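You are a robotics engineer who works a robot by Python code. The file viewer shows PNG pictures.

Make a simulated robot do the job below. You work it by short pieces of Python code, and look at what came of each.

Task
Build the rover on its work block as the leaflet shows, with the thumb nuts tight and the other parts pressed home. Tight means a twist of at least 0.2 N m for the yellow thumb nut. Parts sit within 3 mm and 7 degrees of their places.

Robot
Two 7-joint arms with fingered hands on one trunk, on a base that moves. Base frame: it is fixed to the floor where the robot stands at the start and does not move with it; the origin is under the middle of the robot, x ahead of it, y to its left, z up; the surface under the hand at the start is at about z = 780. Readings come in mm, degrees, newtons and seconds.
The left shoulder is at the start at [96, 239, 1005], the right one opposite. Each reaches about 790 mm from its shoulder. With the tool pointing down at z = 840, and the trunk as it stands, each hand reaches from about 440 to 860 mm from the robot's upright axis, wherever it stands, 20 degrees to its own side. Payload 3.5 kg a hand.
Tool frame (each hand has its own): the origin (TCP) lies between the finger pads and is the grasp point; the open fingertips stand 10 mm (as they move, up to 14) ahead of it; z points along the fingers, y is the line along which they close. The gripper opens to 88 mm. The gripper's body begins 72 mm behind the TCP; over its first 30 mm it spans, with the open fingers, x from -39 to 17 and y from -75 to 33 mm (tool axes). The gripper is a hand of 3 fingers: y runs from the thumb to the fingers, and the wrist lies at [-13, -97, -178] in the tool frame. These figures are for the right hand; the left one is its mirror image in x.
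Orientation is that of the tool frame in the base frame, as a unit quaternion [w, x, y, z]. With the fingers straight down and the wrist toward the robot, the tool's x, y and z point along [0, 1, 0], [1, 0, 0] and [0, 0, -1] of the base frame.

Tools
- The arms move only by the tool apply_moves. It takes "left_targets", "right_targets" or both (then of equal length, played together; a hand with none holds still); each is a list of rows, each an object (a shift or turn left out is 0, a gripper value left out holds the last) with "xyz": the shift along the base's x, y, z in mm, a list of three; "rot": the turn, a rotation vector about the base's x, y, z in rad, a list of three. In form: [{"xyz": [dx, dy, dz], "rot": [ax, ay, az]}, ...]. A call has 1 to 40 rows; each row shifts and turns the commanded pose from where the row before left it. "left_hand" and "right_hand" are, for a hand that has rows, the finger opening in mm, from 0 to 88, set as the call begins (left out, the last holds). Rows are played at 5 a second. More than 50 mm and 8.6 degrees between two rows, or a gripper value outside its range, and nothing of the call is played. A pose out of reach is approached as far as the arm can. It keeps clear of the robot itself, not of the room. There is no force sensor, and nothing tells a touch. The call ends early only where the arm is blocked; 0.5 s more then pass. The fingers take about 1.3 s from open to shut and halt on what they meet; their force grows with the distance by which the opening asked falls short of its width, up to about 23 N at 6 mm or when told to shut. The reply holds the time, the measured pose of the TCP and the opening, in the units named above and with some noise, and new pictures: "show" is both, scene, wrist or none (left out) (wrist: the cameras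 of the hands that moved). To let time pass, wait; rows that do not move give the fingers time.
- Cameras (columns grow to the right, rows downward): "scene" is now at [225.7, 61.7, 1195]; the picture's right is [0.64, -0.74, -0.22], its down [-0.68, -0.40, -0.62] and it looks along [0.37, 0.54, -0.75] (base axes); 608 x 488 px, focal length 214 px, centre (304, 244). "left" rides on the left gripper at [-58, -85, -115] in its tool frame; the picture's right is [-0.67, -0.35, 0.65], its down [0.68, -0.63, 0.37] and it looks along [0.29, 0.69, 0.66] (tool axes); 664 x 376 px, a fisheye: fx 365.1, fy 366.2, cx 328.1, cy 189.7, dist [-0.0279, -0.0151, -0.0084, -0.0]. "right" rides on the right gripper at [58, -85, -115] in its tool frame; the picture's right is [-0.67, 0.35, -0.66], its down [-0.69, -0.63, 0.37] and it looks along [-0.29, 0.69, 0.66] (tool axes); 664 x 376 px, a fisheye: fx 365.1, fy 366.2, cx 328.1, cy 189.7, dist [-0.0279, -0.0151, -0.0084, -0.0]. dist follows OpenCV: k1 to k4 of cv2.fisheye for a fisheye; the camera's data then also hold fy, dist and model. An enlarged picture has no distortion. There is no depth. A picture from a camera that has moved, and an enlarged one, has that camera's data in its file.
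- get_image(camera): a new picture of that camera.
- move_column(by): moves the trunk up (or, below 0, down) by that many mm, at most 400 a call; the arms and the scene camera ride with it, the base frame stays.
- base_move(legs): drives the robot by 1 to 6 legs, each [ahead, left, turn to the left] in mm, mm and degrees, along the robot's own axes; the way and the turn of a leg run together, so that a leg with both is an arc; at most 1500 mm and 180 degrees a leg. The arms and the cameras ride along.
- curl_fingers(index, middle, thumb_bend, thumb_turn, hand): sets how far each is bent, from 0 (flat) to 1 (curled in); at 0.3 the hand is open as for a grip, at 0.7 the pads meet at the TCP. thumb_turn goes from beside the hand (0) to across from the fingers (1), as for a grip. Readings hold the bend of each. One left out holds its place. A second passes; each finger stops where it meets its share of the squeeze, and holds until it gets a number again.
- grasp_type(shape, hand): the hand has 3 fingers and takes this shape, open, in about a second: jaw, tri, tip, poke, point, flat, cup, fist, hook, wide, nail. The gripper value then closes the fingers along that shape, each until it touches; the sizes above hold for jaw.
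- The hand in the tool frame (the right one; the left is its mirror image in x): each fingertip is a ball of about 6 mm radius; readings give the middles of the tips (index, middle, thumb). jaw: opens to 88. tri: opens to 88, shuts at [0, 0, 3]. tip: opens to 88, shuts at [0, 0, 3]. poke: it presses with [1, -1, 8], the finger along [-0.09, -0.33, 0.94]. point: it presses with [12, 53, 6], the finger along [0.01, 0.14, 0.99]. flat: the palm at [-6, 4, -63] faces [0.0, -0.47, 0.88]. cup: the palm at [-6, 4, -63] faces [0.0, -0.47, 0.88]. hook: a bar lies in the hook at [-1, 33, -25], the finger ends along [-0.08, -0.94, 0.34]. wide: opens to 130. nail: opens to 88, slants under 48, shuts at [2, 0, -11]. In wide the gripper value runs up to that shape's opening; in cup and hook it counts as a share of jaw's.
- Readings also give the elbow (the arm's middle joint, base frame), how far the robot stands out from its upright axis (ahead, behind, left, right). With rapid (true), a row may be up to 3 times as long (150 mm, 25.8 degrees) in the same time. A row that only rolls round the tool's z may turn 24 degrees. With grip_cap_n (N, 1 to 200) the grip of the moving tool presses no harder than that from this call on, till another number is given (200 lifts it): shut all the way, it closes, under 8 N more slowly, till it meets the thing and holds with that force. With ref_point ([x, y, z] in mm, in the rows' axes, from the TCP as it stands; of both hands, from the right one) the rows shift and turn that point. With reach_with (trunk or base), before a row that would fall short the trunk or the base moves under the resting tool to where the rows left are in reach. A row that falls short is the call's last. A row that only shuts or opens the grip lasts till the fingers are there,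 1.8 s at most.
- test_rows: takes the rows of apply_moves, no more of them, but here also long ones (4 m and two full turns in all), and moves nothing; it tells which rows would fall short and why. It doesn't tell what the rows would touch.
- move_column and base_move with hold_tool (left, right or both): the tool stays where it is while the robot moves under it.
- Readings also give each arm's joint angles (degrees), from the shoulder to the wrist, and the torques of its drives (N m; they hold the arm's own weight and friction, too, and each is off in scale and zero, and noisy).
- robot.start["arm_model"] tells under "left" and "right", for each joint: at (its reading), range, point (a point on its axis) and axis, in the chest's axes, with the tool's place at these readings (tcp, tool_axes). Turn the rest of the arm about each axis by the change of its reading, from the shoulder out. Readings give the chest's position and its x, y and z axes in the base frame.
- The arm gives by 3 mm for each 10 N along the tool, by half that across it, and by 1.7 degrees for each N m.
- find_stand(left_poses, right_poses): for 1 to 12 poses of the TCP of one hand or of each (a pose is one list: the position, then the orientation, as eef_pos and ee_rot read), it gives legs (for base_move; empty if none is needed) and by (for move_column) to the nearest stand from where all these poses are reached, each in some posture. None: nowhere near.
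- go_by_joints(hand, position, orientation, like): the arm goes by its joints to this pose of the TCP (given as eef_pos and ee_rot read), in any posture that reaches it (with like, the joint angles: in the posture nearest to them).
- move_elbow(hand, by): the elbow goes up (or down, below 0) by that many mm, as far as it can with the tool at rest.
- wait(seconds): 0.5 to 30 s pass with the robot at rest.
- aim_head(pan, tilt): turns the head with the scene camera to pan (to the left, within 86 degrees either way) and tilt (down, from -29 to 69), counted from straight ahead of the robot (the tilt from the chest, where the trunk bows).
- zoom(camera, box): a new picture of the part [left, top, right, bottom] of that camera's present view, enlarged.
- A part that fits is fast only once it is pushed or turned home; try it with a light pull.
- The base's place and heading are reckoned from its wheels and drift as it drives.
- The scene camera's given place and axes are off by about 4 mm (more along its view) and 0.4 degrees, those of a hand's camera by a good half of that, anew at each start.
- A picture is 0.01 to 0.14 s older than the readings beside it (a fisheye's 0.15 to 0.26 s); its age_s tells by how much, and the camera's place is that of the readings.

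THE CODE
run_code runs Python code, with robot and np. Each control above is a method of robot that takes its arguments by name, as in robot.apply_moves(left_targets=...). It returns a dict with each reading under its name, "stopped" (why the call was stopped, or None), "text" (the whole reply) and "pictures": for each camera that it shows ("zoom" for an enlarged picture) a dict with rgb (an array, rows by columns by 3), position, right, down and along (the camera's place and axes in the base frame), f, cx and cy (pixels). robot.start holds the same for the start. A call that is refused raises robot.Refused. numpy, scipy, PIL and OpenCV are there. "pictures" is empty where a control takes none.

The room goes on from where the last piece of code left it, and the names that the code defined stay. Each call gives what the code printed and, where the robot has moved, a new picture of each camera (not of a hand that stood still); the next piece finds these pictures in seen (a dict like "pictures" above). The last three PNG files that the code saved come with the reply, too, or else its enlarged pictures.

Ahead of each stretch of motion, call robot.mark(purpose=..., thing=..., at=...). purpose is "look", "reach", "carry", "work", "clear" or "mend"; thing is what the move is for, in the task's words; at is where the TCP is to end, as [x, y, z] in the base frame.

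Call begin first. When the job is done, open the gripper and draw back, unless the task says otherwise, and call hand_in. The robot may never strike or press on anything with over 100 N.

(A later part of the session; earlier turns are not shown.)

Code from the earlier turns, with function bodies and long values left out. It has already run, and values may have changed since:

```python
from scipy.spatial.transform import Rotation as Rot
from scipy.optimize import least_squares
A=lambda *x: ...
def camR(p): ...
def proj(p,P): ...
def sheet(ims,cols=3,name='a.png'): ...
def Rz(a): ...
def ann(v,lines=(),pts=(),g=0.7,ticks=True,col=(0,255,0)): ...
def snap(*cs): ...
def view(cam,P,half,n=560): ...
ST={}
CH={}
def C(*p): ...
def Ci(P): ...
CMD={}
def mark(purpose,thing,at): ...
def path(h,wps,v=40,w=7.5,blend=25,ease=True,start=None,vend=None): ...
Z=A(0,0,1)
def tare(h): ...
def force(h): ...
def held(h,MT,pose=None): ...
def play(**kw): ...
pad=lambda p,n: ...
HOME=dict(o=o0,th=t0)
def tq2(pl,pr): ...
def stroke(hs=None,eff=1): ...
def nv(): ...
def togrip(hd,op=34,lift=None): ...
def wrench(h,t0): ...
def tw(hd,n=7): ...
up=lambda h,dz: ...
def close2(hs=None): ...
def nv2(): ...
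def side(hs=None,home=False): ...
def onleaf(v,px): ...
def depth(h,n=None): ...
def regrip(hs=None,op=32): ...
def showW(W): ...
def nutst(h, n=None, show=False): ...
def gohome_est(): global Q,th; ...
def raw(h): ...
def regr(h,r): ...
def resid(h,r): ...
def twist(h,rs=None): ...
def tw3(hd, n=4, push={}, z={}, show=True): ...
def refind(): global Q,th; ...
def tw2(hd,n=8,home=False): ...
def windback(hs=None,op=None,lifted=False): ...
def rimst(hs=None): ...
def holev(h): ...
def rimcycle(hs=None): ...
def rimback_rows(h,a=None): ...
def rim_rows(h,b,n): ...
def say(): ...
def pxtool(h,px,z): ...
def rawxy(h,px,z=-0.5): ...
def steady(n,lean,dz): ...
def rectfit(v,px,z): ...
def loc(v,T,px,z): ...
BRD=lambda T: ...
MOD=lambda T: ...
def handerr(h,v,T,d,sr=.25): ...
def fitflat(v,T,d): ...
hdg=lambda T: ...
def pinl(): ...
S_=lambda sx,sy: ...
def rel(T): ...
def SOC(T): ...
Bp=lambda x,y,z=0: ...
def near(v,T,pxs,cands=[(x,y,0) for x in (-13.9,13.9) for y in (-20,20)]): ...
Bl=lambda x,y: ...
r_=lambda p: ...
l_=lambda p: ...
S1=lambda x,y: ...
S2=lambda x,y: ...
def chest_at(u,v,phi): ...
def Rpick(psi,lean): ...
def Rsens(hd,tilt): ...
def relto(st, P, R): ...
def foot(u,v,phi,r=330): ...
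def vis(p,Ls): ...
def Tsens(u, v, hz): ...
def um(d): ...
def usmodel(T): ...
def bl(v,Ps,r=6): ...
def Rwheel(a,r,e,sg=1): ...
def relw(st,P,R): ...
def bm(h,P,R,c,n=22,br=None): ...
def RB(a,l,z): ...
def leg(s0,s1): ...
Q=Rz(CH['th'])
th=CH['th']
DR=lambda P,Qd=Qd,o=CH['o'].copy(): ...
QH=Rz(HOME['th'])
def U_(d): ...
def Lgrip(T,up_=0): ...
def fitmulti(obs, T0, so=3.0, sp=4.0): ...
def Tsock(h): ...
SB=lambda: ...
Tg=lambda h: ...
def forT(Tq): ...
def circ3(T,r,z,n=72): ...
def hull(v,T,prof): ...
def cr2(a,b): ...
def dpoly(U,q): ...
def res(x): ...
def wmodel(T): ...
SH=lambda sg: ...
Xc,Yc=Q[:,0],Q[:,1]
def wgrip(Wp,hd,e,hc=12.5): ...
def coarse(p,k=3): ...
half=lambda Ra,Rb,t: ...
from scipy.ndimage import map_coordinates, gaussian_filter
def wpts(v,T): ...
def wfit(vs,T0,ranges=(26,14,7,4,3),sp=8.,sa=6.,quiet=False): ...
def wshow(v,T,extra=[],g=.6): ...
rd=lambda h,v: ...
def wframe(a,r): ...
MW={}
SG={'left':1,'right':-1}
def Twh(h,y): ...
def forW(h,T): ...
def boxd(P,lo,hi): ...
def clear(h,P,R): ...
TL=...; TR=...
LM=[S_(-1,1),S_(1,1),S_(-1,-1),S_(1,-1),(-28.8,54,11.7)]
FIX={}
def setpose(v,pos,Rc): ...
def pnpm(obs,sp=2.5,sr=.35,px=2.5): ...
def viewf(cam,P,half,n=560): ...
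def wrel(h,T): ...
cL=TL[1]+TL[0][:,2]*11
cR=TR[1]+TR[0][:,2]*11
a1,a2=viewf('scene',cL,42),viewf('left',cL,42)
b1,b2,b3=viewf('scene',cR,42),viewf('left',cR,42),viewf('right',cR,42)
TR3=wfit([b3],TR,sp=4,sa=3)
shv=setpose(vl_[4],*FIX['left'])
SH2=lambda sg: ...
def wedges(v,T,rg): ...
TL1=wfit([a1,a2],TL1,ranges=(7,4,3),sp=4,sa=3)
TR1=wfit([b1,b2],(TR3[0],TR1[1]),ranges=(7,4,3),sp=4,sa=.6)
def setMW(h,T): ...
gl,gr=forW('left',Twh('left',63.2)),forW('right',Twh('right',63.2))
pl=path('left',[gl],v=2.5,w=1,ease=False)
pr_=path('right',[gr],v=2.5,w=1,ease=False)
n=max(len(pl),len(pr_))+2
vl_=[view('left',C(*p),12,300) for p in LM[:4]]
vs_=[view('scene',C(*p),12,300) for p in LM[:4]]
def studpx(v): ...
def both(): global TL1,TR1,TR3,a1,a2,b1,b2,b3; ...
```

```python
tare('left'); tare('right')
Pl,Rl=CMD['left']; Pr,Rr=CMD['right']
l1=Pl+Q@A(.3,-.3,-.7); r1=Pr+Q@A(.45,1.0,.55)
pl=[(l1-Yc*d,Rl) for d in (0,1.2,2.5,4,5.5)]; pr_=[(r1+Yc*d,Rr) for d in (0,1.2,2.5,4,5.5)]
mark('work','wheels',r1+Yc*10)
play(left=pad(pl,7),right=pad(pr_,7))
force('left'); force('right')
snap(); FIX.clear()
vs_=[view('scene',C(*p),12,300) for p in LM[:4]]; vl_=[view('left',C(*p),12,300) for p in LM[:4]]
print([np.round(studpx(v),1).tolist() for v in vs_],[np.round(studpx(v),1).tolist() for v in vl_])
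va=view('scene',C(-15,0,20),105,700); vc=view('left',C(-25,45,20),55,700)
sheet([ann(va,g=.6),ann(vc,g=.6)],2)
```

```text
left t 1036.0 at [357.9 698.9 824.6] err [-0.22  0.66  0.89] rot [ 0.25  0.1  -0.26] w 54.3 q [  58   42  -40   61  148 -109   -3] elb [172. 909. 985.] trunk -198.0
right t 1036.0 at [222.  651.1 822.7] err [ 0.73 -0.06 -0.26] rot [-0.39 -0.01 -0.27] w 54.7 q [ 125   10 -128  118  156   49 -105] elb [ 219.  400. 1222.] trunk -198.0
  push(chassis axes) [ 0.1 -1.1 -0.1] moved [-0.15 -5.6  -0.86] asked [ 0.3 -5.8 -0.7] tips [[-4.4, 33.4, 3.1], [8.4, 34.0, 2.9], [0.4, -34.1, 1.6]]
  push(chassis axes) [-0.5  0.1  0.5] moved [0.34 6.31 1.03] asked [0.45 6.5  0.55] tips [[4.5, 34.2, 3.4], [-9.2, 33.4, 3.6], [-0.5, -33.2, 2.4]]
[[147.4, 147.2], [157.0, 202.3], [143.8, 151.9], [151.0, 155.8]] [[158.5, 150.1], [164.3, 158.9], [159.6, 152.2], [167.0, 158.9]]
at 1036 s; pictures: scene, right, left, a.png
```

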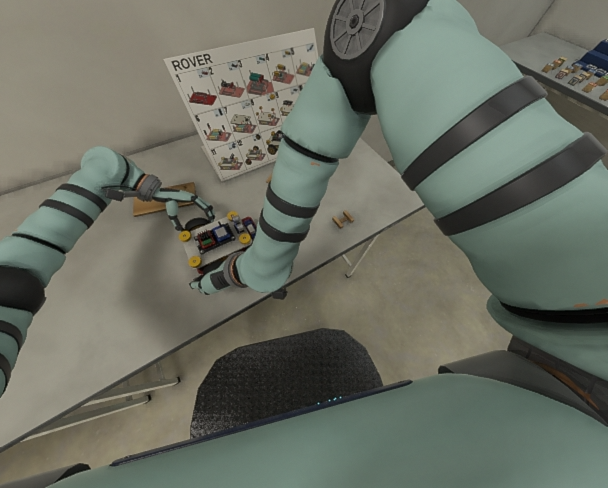

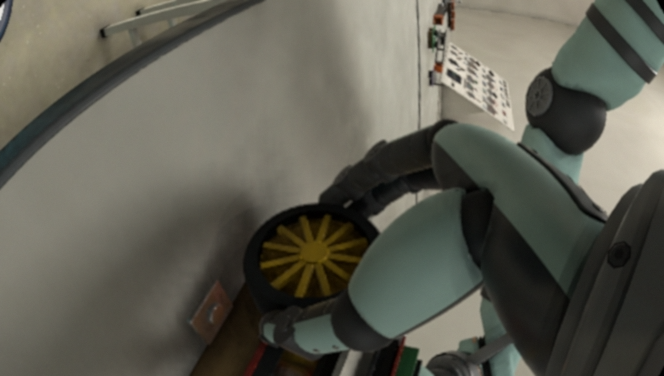

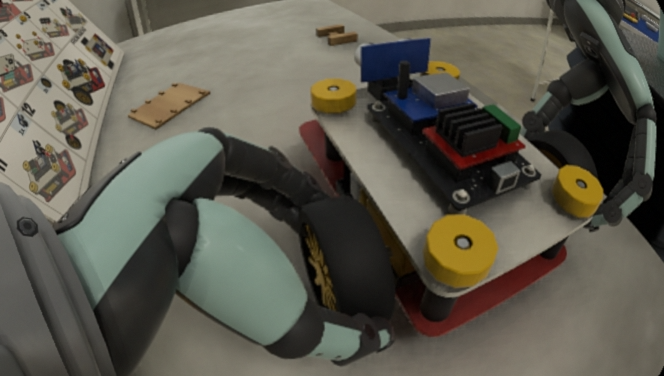

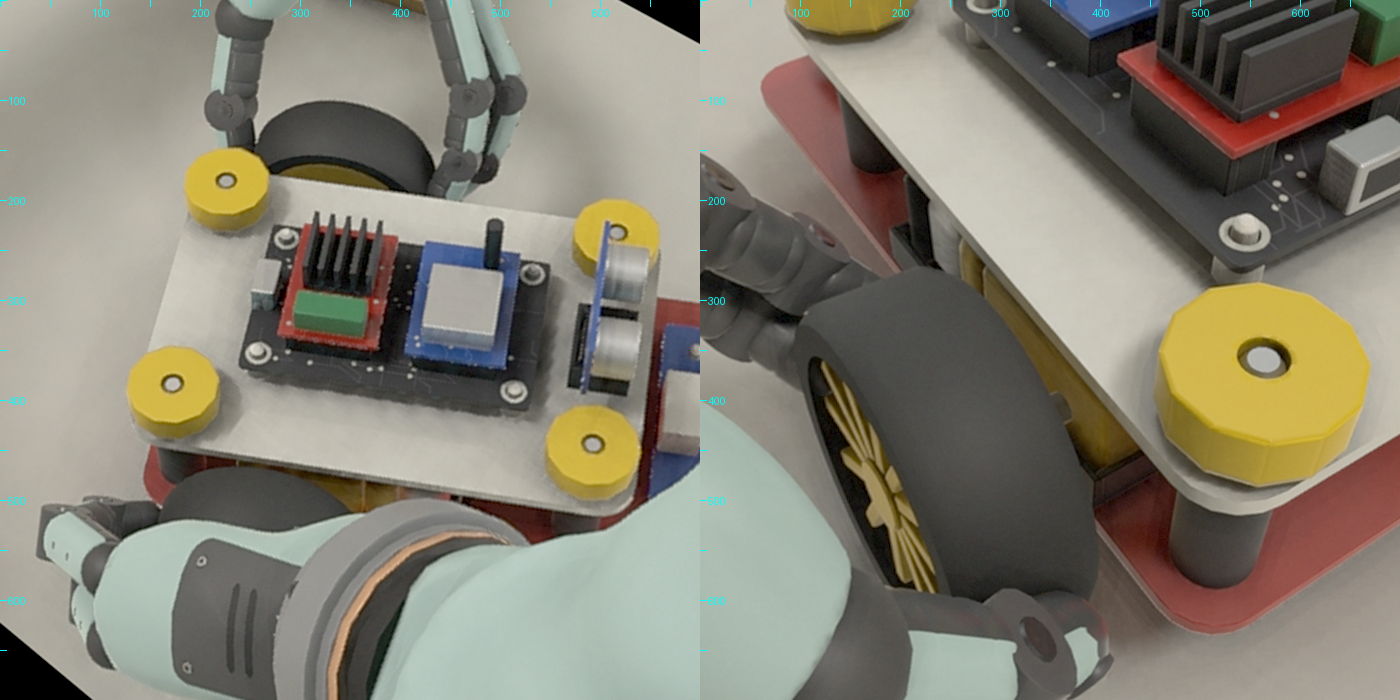

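```python
pl=[(l1-Yc*d,Rl) for d in (7.5,9.5,11.5,13.5)]; pr_=[(r1+Yc*d,Rr) for d in (7.5,9.5,11.5,13.5)]
play(left=pad(pl,6),right=pad(pr_,6))
force('left'); force('right')
snap(); FIX.clear()
vs_=[view('scene',C(*p),12,300) for p in LM[:4]]
print([np.round(studpx(v),1).tolist() for v in vs_])
va=view('scene',C(-15,0,20),105,700); vc=view('left',C(-25,45,20),55,700)
sheet([ann(va,g=.6),ann(vc,g=.6)],2)
```

```text
left t 1037.7 at [351.3 695.9 823.9] err [0.73 0.31 0.19] rot [ 0.25  0.1  -0.26] w 54.3 q [  57   42  -40   64  147 -108   -2] elb [164. 909. 979.] trunk -198.0
right t 1037.7 at [227.3 654.6 823.5] err [-1.52  0.79  0.54] rot [-0.39 -0.01 -0.27] w 54.1 q [ 125   10 -127  116  157   47 -104] elb [ 217.  399. 1221.] trunk -198.0
  push(chassis axes) [ 1.  -2.2 -0.5] moved [  0.38 -12.81  -1.06] asked [  0.3 -13.8  -0.7] tips [[-4.5, 33.2, 3.2], [8.4, 34.0, 2.9], [0.4, -34.1, 1.6]]
  push(chassis axes) [0.1 2.5 2.7] moved [-0.74 14.01  1.62] asked [ 0.45 14.5   0.55] tips [[6.0, 32.7, 2.8], [-9.5, 34.2, 3.0], [0.9, -33.4, 1.5]]
[[150.3, 140.9], [152.6, 149.2], [143.1, 143.1], [146.6, 155.0]]
at 1038 s; pictures: scene, right, left, a.png
```

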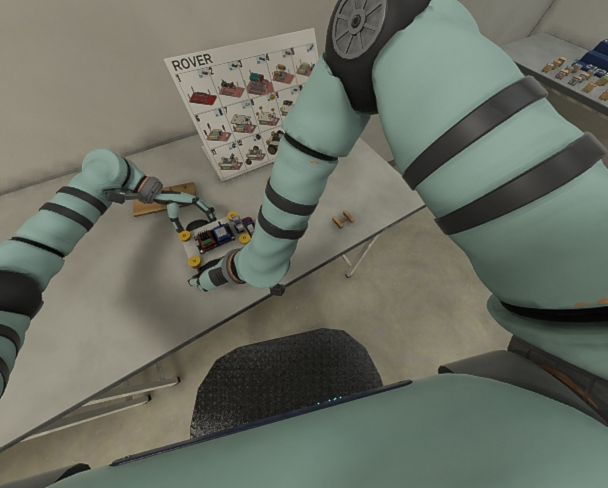

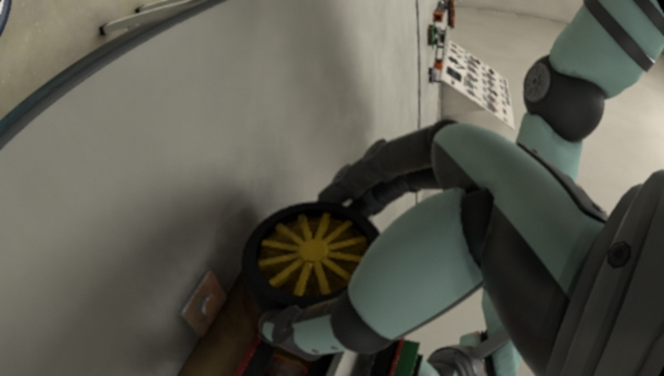

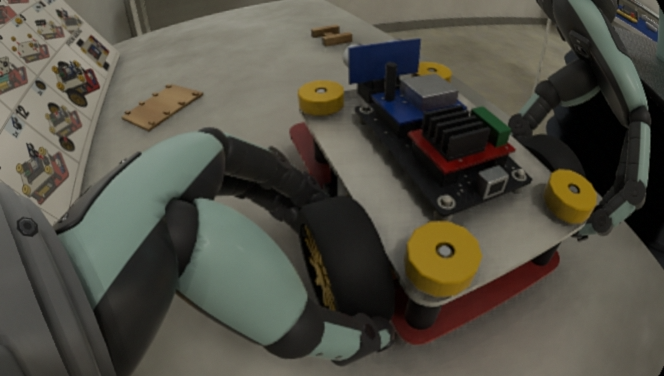

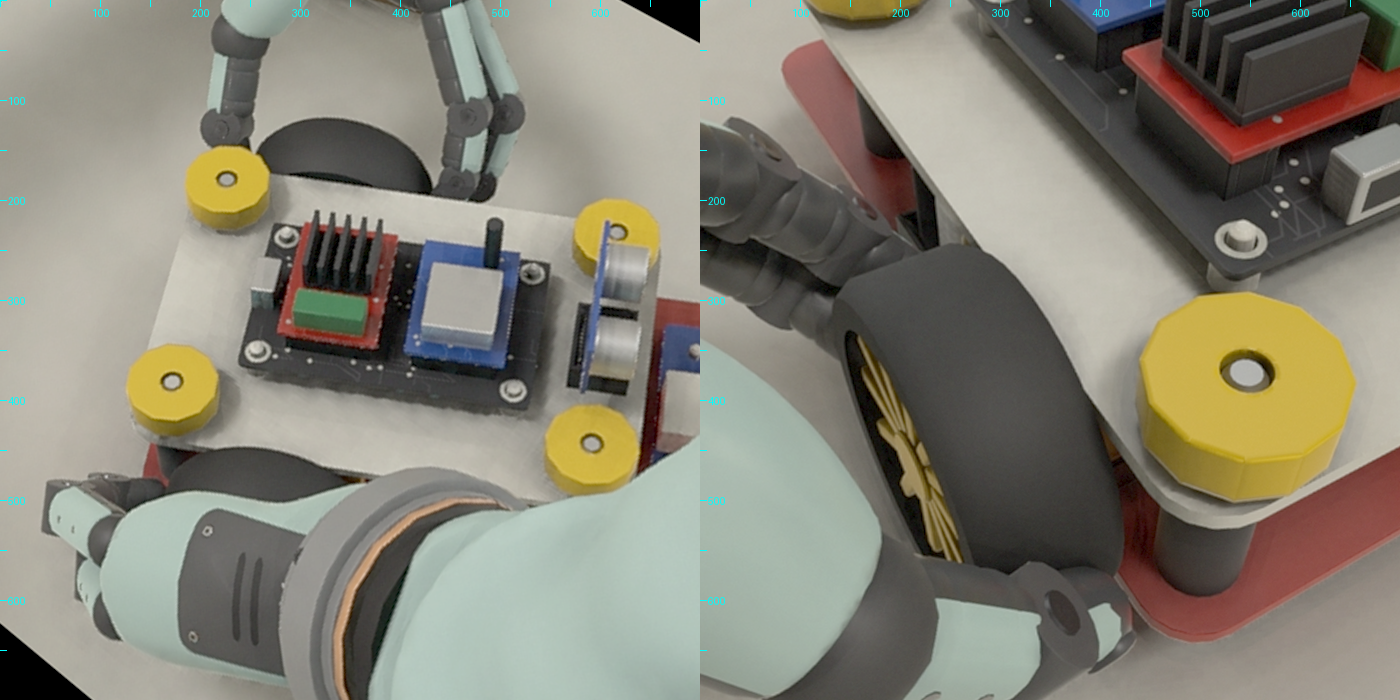

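```python
pl=[(l1-Yc*d,Rl) for d in (13.5,13.5,15,16.5,18)]; pr_=[(r1+Yc*d,Rr) for d in (13.5,13.5,15,16.5,18)]
play(left=pad(pl,7),right=pad(pr_,7),lh=49,rh=49)
force('left'); force('right')
snap(); FIX.clear()
vs_=[view('scene',C(*p),12,300) for p in LM[:4]]
print([np.round(studpx(v),1).tolist() for v in vs_])
va=view('scene',C(-15,0,20),105,700); vc=view('left',C(-25,45,20),55,700)
sheet([ann(va,g=.6),ann(vc,g=.6)],2)
```

```text
left t 1039.8 at [350.2 695.6 825.2] err [3.87 1.5  1.49] rot [0.49 0.03 0.02] w 52.0 q [  56   43  -40   65  147 -107   -2] elb [166. 913. 983.] trunk -198.0
right t 1039.8 at [229.4 655.5 822.8] err [-3.66  0.2  -0.16] rot [-0.51  0.41  0.22] w 52.6 q [ 125   10 -127  116  157   46 -104] elb [ 219.  400. 1222.] trunk -198.0
  push(chassis axes) [  0.1 -10.9   1.8] moved [  0.52 -15.4   -0.3 ] asked [  0.3 -18.3  -0.7] tips [[-3.2, 33.1, 3.5], [10.6, 34.8, 3.6], [0.7, -33.3, 1.4]]
  push(chassis axes) [ 0.4 12.   0.4] moved [-0.46 15.45  0.99] asked [ 0.45 19.    0.55] tips [[6.0, 32.7, 2.8], [-9.5, 34.2, 3.0], [2.3, -32.9, 2.2]]
[[153.9, 141.2], [158.0, 162.9], [137.5, 142.1], [143.0, 170.5]]
at 1040 s; pictures: scene, a.png
```

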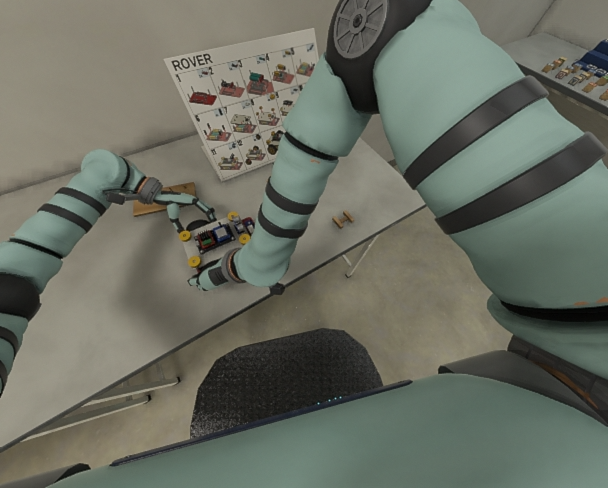

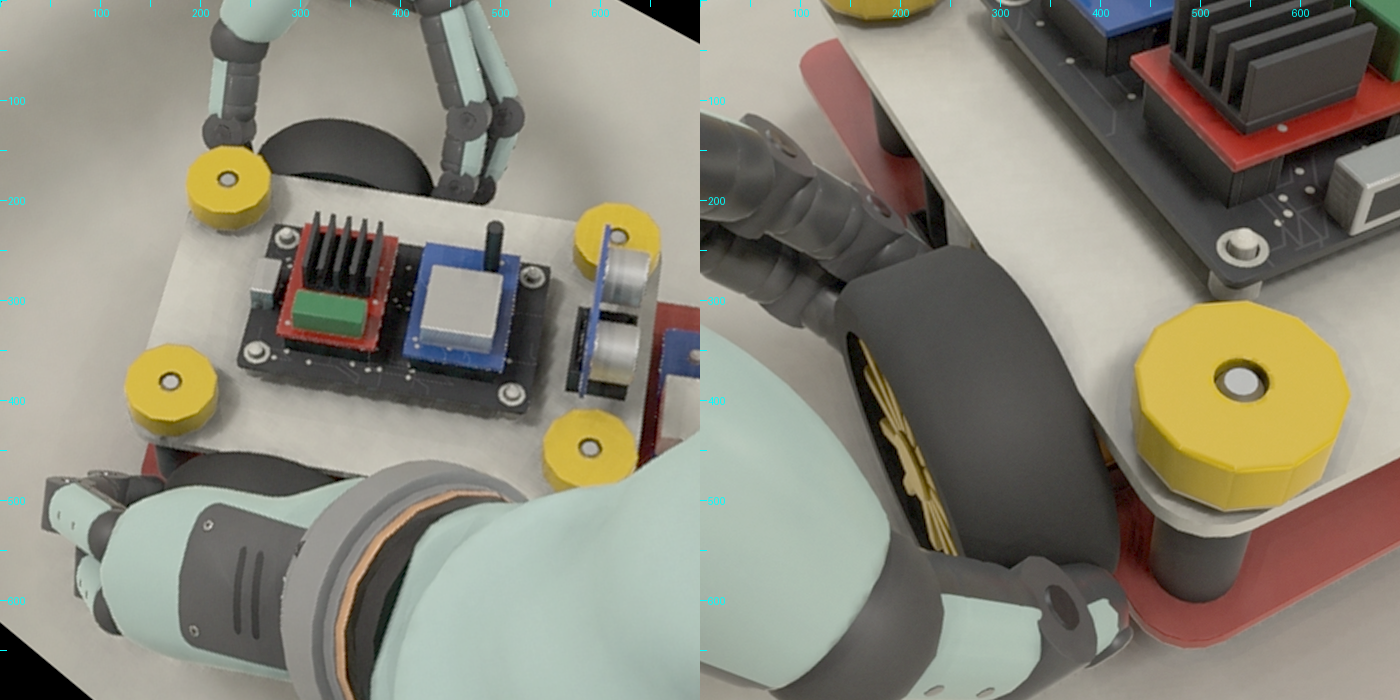

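```python
pl=[(l1-Yc*d,Rl) for d in (19.7,21.4)]; pr_=[(r1+Yc*d,Rr) for d in (19.7,21.4)]
play(left=pad(pl,4),right=pad(pr_,4))
force('left'); force('right')
snap(); FIX.clear()
def pin(cams_=('scene','left')):
    global Q,th
    vs_=[view('scene',C(*p),12,300) for p in LM[:4]]; px=[studpx(v) for v in vs_]; k=[0,2,3]
    f=lambda x:np.concatenate([proj(vs_[i],Rz(x[2])@A(LM[i])+A(x[0],x[1],CH['o'][2]))-A(px[i]) for i in k])
    s=least_squares(f,[*CH['o'][:2],CH['th']]); CH['o']=A(*s.x[:2],CH['o'][2]); CH['th']=th=s.x[2]; Q=Rz(th)
    print('vs home',((CH['o']-HOME['o'])@QH).round(1)[:2],round(th-HOME['th'],2),np.abs(s.fun).max().round(1))
    pnpm([(vs_[i],{LM[i]:px[i]}) for i in k],sp=1.5,sr=.1)
    if 'left' in cams_:
        vl_=[view('left',C(*p),12,300) for p in LM[:3]]; pnpm([(v,{p:studpx(v)}) for v,p in zip(vl_,LM)])
pin()
def wheels():
    global TL1,TR1,a1,a2,b1,b2
    TL,TR=Twh('left',52),Twh('right',52); cL=TL[1]+TL[0][:,2]*11; cR=TR[1]+TR[0][:,2]*11
    a1,a2=viewf('scene',cL,42),viewf('left',cL,42); b1,b2=viewf('scene',cR,42),viewf('left',cR,42)
    sheet([wshow(a1,TL),wshow(a2,TL),wshow(b1,TR),wshow(b2,TR)],2)
    TL1=wfit([a1,a2],TL,ranges=(12,7,4,3),sp=2,sa=1.5); wrel('left',TL1)
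    TR1=wfit([b1,b2],TR,ranges=(12,7,4,3),sp=2,sa=1.5); wrel('right',TR1)
wheels()
```

```text
left t 1041.1 at [348.3 694.9 825.2] err [5.18 1.92 1.49] rot [0.39 0.01 0.06] w 52.3 q [  56   43  -40   66  147 -107   -2] elb [162. 913. 979.] trunk -198.0
right t 1041.1 at [231.1 655.9 822.4] err [-5.17 -0.52 -0.56] rot [-0.43  0.57  0.25] w 52.6 q [ 125   10 -127  116  157   45 -103] elb [ 219.  398. 1226.] trunk -198.0
  push(chassis axes) [ -0.4 -15.4   1.2] moved [  0.52 -16.96   0.6 ] asked [  0.3 -21.7  -0.7] tips [[-2.6, 33.4, 3.4], [10.9, 34.3, 2.8], [1.8, -32.7, 2.4]]
  push(chassis axes) [ 0.2 17.6  0.7] moved [-0.87 16.71  2.02] asked [ 0.45 22.4   0.55] tips [[6.0, 32.7, 2.8], [-7.9, 32.8, 3.4], [2.1, -32.3, 3.1]]
vs home [-3.9  5.3] -1.9 3.8
pnpm scene [ 0.88  0.55 -1.23 -0.02  0.01  0.  ] [1.6 1.1 1. ]
pnpm left [-0.8   0.38 -0.58 -0.1  -0.07  0.1 ] [0.8 0.3 0.6]
wfit [('scene', 56, 63, np.float64(0.55)), ('left', 58, 64, np.float64(0.61))] sd [0.1  0.15 0.15 0.47 0.33]
left inner face centre [-29.17  50.73  11.58] axis tilt (X,Z) deg [-0.3  0.6]
wfit [('scene', 35, 41, np.float64(0.57)), ('left', 31, 32, np.float64(0.41))] sd [0.27 0.26 0.23 0.76 0.83]
right inner face centre [-29.52 -50.67  11.29] axis tilt (X,Z) deg [0.5 0.2]
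at 1041 s; pictures: scene, a.png
```

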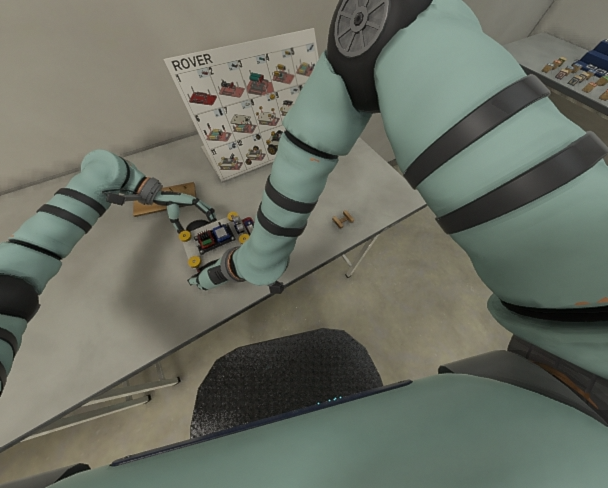

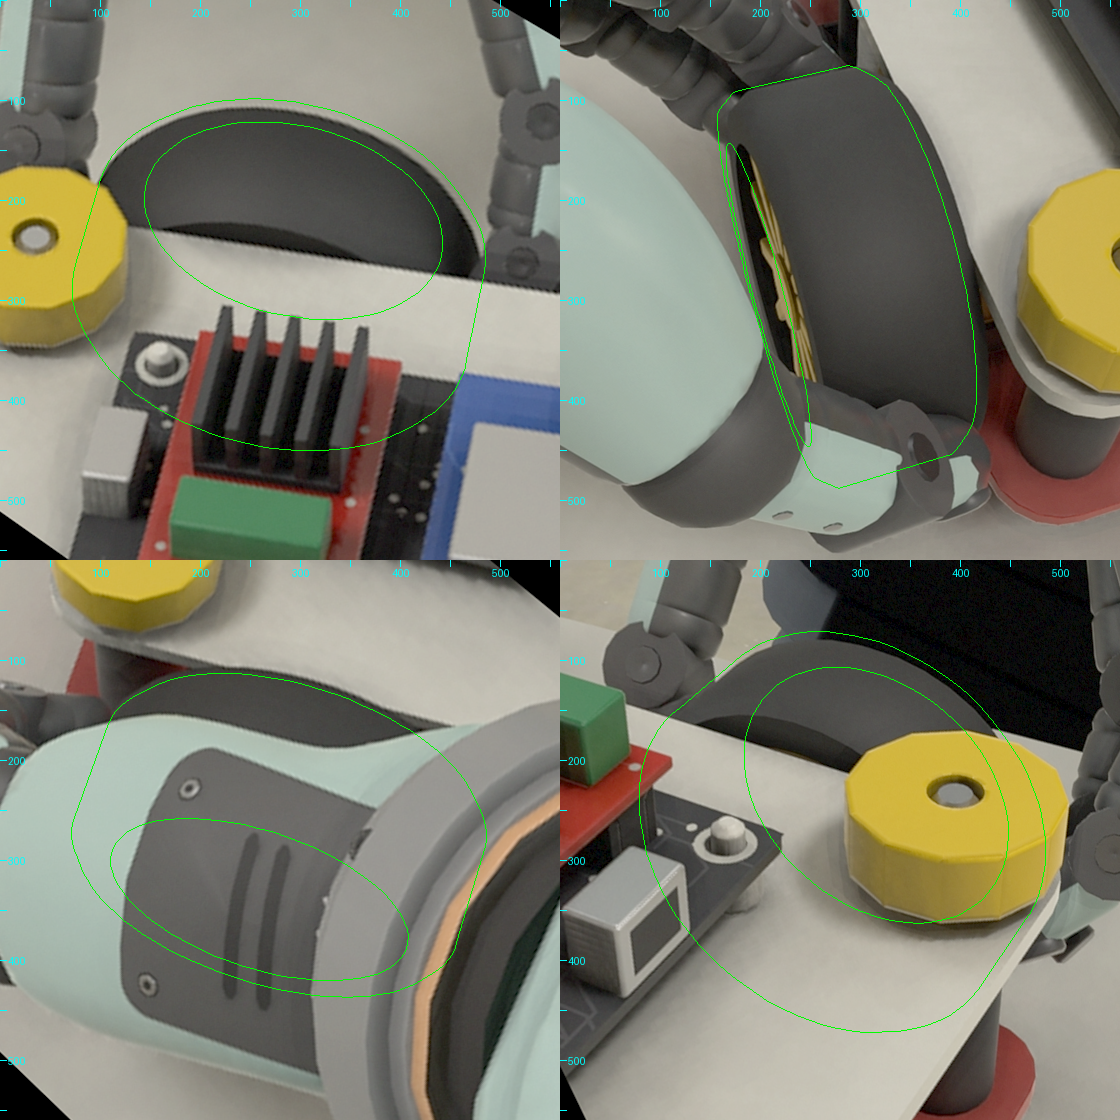

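```python
pl=[(l1-Yc*d,Rl) for d in (18,14.5,12,10.3)]; pr_=[(r1+Yc*d,Rr) for d in (18,14.5,12,10.3)]
play(left=pad(pl,6),right=pad(pr_,6))
force('left'); force('right')
snap(); FIX.clear(); pin(); wheels()
```

```text
left t 1042.8 at [351.5 695.9 823.7] err [-2.09 -0.75 -0.01] rot [ 0.06  0.07 -0.43] w 52.0 q [  57   42  -40   63  147 -108   -3] elb [165. 913. 981.] trunk -198.0
right t 1042.8 at [226.7 652.5 822.8] err [ 0.9  -0.25 -0.16] rot [-0.08  0.52 -0.  ] w 52.7 q [ 124   10 -128  117  156   47 -104] elb [ 220.  400. 1222.] trunk -198.0
  push(chassis axes) [0.4 2.  0.1] moved [  0.35 -11.72  -1.57] asked [  0.48 -10.59  -0.7 ] tips [[-4.3, 32.7, 2.7], [8.6, 33.0, 3.0], [-0.4, -33.5, 2.4]]
  push(chassis axes) [-1.3 -2.3  2.5] moved [-0.21 11.26  0.59] asked [ 0.26 11.31  0.55] tips [[5.5, 31.4, 3.1], [-8.6, 33.2, 3.3], [-1.3, -32.6, 3.1]]
vs home [-3.7  5.7] -1.17 4.3
pnpm scene [ 0.79  0.49 -1.3  -0.01  0.    0.01] [0.5 1.2 1.4]
pnpm left [-1.84  0.78  0.92 -0.2  -0.19 -0.06] [0.7 0.6 0.7]
wfit [('scene', 53, 66, np.float64(0.61)), ('left', 58, 66, np.float64(0.54))] sd [0.09 0.15 0.14 0.41 0.28]
left inner face centre [-29.15  52.01  11.13] axis tilt (X,Z) deg [-0.7  0.1]
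wfit [('scene', 28, 38, np.float64(0.68)), ('left', 38, 39, np.float64(0.58))] sd [0.26 0.23 0.14 0.7  0.66]
right inner face centre [-28.84 -52.4   11.41] axis tilt (X,Z) deg [ 0.4 -0.6]
at 1043 s; pictures: scene, right, left, a.png
```

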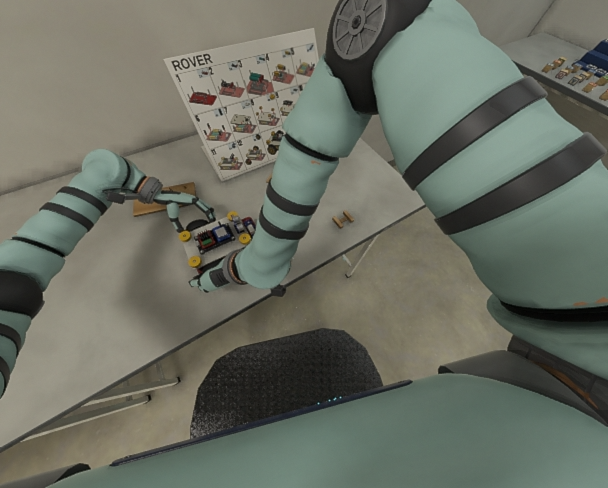

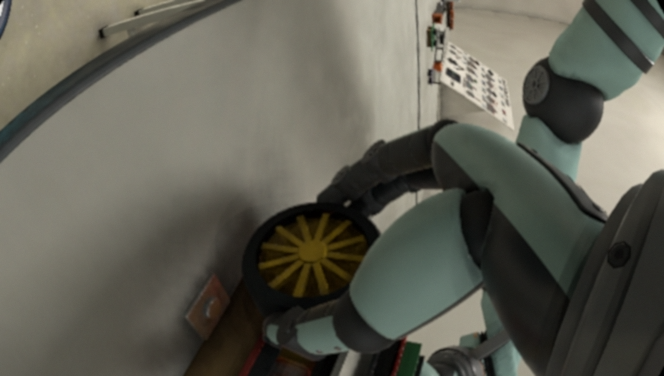

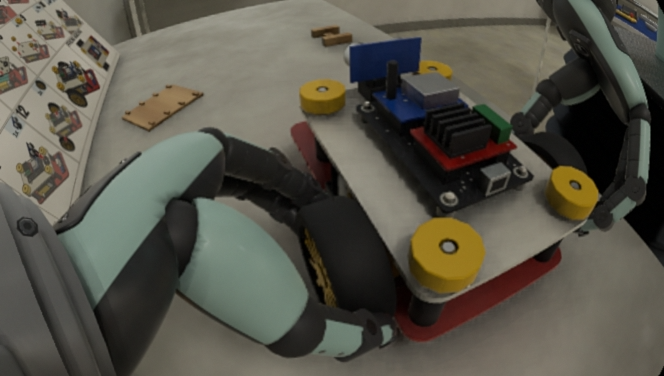

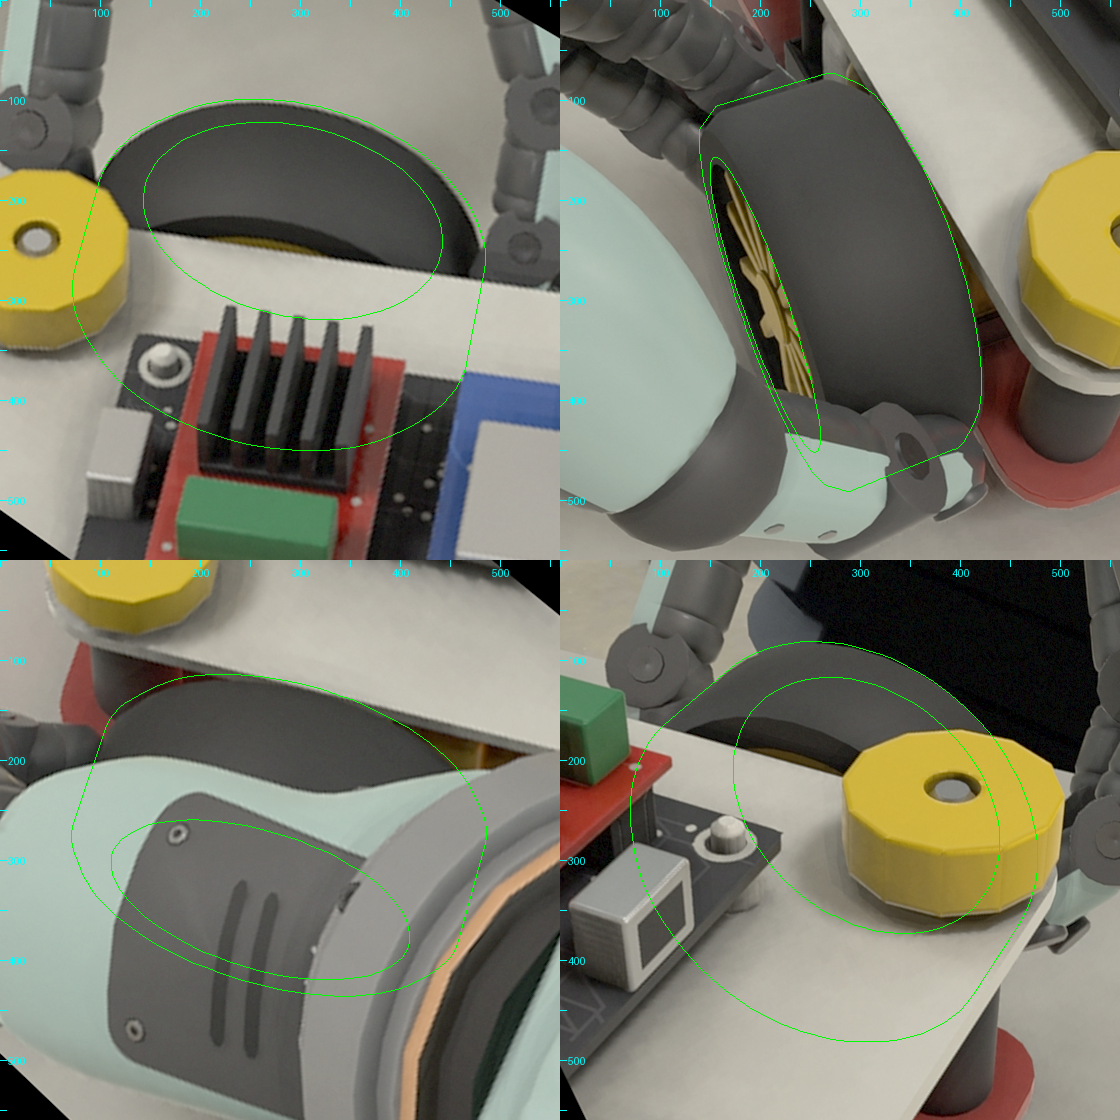

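```python
pl=[(l1-Yc*d,Rl) for d in (9,7.8)]; pr_=[(r1+Yc*d,Rr) for d in (9,7.8)]
play(left=pad(pl,4),right=pad(pr_,4))
force('left'); force('right')
snap(); FIX.clear(); pin(); wheels()
```

```text
left t 1044.1 at [353.7 696.5 822.4] err [-2.25 -0.98 -1.31] rot [ 0.06  0.07 -0.43] w 53.0 q [  57   42  -40   62  148 -109   -3] elb [168. 910. 981.] trunk -198.0
right t 1044.1 at [226.2 653.  821.9] err [ 2.76  1.08 -1.06] rot [-0.14  0.4  -0.15] w 52.9 q [ 125   10 -128  117  156   48 -104] elb [ 219.  402. 1223.] trunk -198.0
  push(chassis axes) [ 1.   5.7 -0.8] moved [  0.63 -10.32  -2.22] asked [ 0.33 -8.1  -0.7 ] tips [[-5.9, 32.8, 3.5], [8.6, 33.0, 3.0], [-1.9, -33.3, 2.6]]
  push(chassis axes) [-1.6 -6.1  1.5] moved [ 0.42 10.6   0.44] asked [0.41 8.8  0.55] tips [[4.7, 32.2, 3.4], [-8.6, 33.2, 3.3], [-0.8, -33.0, 1.9]]
vs home [-3.6  5.9] -1.13 4.2
pnpm scene [ 0.68  0.4  -1.23 -0.   -0.01  0.01] [0.3 1.7 1.5]
pnpm left [-1.87  0.14 -1.14 -0.11 -0.41 -0.04] [1.2 0.7 1.5]
wfit [('scene', 55, 71, np.float64(0.57)), ('left', 63, 69, np.float64(0.36))] sd [0.07 0.14 0.12 0.32 0.24]
left inner face centre [-28.76  52.52  10.83] axis tilt (X,Z) deg [ 0.  -0.3]
wfit [('scene', 34, 44, np.float64(0.72)), ('left', 32, 39, np.float64(0.64))] sd [0.28 0.27 0.17 0.78 0.75]
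right inner face centre [-28.98 -52.26  11.72] axis tilt (X,Z) deg [ 1.1 -0.6]
at 1044 s; pictures: scene, a.png
```

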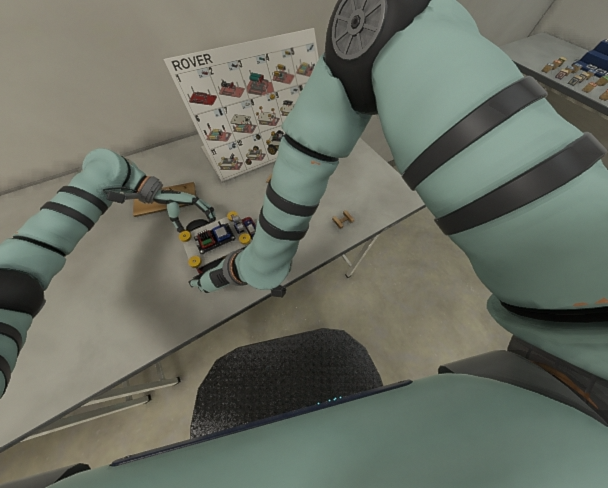

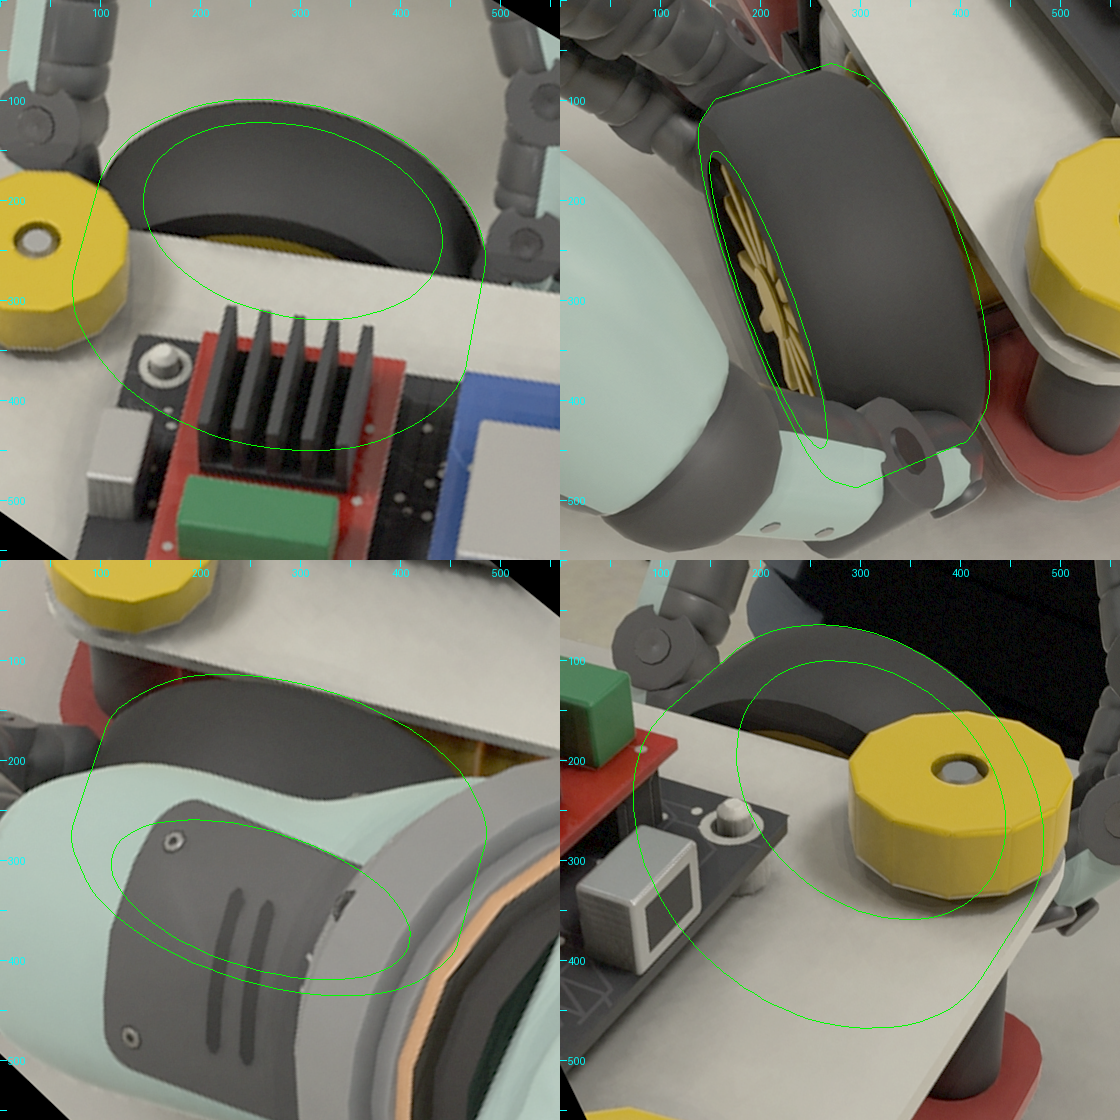

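```python
dQ=QH@Q.T; tr=lambda P,R,t:(CH['o']+t*(HOME['o']-CH['o'])+Rz(t*(HOME['th']-th))@(P-CH['o']),Rz(t*(HOME['th']-th))@R)
nl=(l1-Yc*12.4+A(0,0,.3),Rl); nr=(r1+Yc*12.4-A(0,0,.4),Rr)
ts=(.15,.4,.65,.88,1.03)
pl=[(l1-Yc*10.3,Rl),nl]+[tr(*nl,t) for t in ts]; pr_=[(r1+Yc*10.3,Rr),nr]+[tr(*nr,t) for t in ts]
print(tq2(pl,pr_))
mark('work','rover',pr_[-1][0])
play(left=pad(pl,9),right=pad(pr_,9))
force('left'); force('right')
CH['o']=HOME['o'].copy(); CH['th']=th=HOME['th']; Q=QH
snap(); FIX.clear(); pin(); wheels()
```

```text
every row is in reach
left t 1046.3 at [347.3 691.6 824.5] err [1.13 0.27 0.49] rot [ 0.16  0.28 -0.29] w 52.9 q [  56   43  -40   67  146 -106   -1] elb [163. 916. 977.] trunk -198.0
right t 1046.3 at [221.5 647.6 822.3] err [-1.73  1.29 -0.26] rot [-0.41  0.34  0.2 ] w 52.5 q [ 124   11 -128  118  154   47 -104] elb [ 220.  394. 1224.] trunk -198.0
  push(chassis axes) [ 2.1 -1.3  0.2] moved [  3.94 -18.98  -0.96] asked [  2.93 -19.35  -0.4 ] tips [[-4.1, 32.9, 4.5], [8.6, 33.0, 3.0], [0.4, -32.9, 3.2]]
  push(chassis axes) [-0.5  0.3  2.1] moved [4.32 6.18 0.5 ] asked [5.65 6.77 0.15] tips [[4.4, 32.8, 3.1], [-8.6, 33.2, 3.3], [-0.5, -33.3, 2.8]]
vs home [-0.1 -0.4] -0.17 3.9
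pnpm scene [ 0.88  0.53 -1.23 -0.02  0.01  0.  ] [1.7 1.4 0.9]
pnpm left [-1.59 -0.68  0.08 -0.2  -0.06 -0.06] [0.6 0.5 0.5]
wfit [('scene', 50, 56, np.float64(0.57)), ('left', 50, 57, np.float64(0.59))] sd [0.13 0.16 0.17 0.62 0.39]
left inner face centre [-28.59  51.88  11.25] axis tilt (X,Z) deg [-0.1  0.1]
wfit [('scene', 30, 40, np.float64(0.8)), ('left', 38, 40, np.float64(0.7))] sd [0.25 0.29 0.17 0.82 0.72]
right inner face centre [-29.33 -51.93  11.35] axis tilt (X,Z) deg [-0.1 -0.6]
at 1046 s; pictures: scene, right, left, a.png
```

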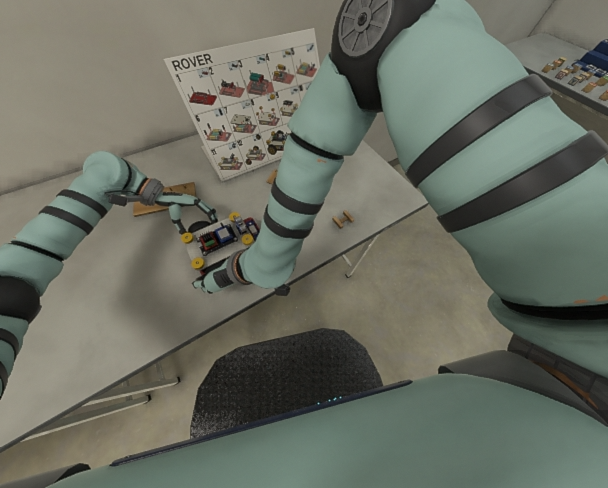

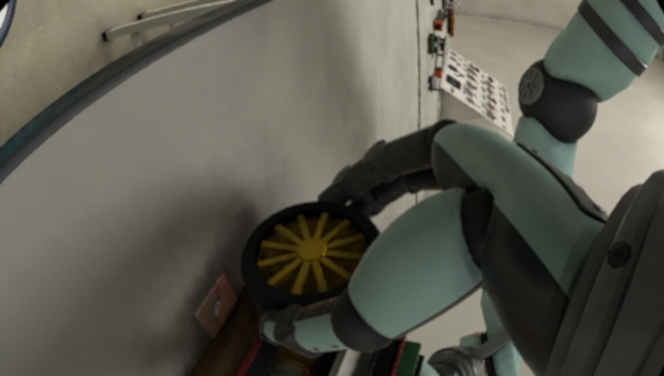

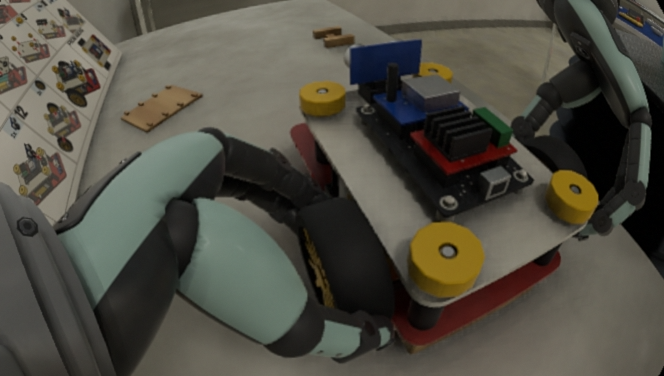

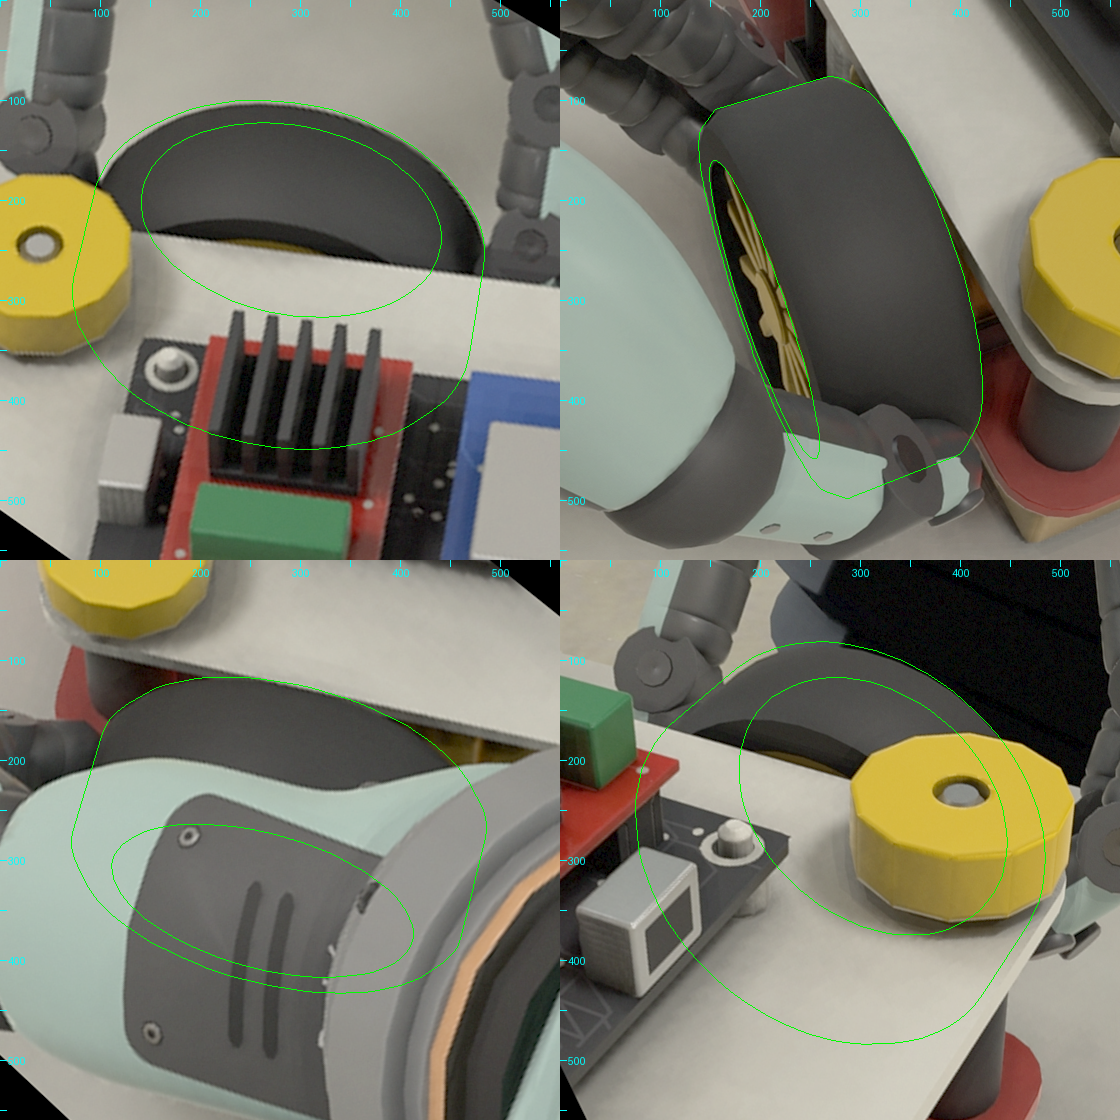

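```python
Xc,Yc=Q[:,0],Q[:,1]
Pl,Rl=CMD['left']; Pr,Rr=CMD['right']
wl_=[(Pl+Yc*26+Z*34,Rl),(C(-110,95,150),Rl)]; wr_=[(Pr-Yc*24+Z*34,Rr),(C(60,-100,115),Rr),(C(190,-70,150),Rr)]
pl=path('left',wl_,v=22,blend=25); pr_=path('right',wr_,v=32,blend=25); n=max(len(pl),len(pr_))+1
t=tq2(pl,pr_); print(t)
if t.startswith('every'):
    mark('clear','wheels',wr_[-1][0])
    play(left=[CMD['left']],right=[CMD['right']],lh=80,rh=80,quiet=True)
    print(ST['left_gripper_width'],ST['right_gripper_width'])
    play(left=pad(pl,n),right=pad(pr_,n))
snap(); FIX.clear()
va=view('scene',C(10,0,20),115,900); sheet([ann(va,g=.7,ticks=False)],1)
```

```text
every row is in reach
80.1 80.7
left t 1051.2 at [348.3 776.8 959.6] err [ 0.07 -1.45 -1.42] rot [ 0.26 -0.03  0.2 ] w 80.0 q [  59   53  -24   70  164 -132   22] elb [ 155.  956. 1027.] trunk -198.0
right t 1051.2 at [295.4 439.2 960.1] err [-0.96 -0.62 -0.92] rot [-0.41  0.34  0.2 ] w 80.7 q [ 131   71 -131  132  141    0  -94] elb [ 134.  109. 1288.] trunk -198.0
at 1051 s; pictures: scene, right, left, a.png
```

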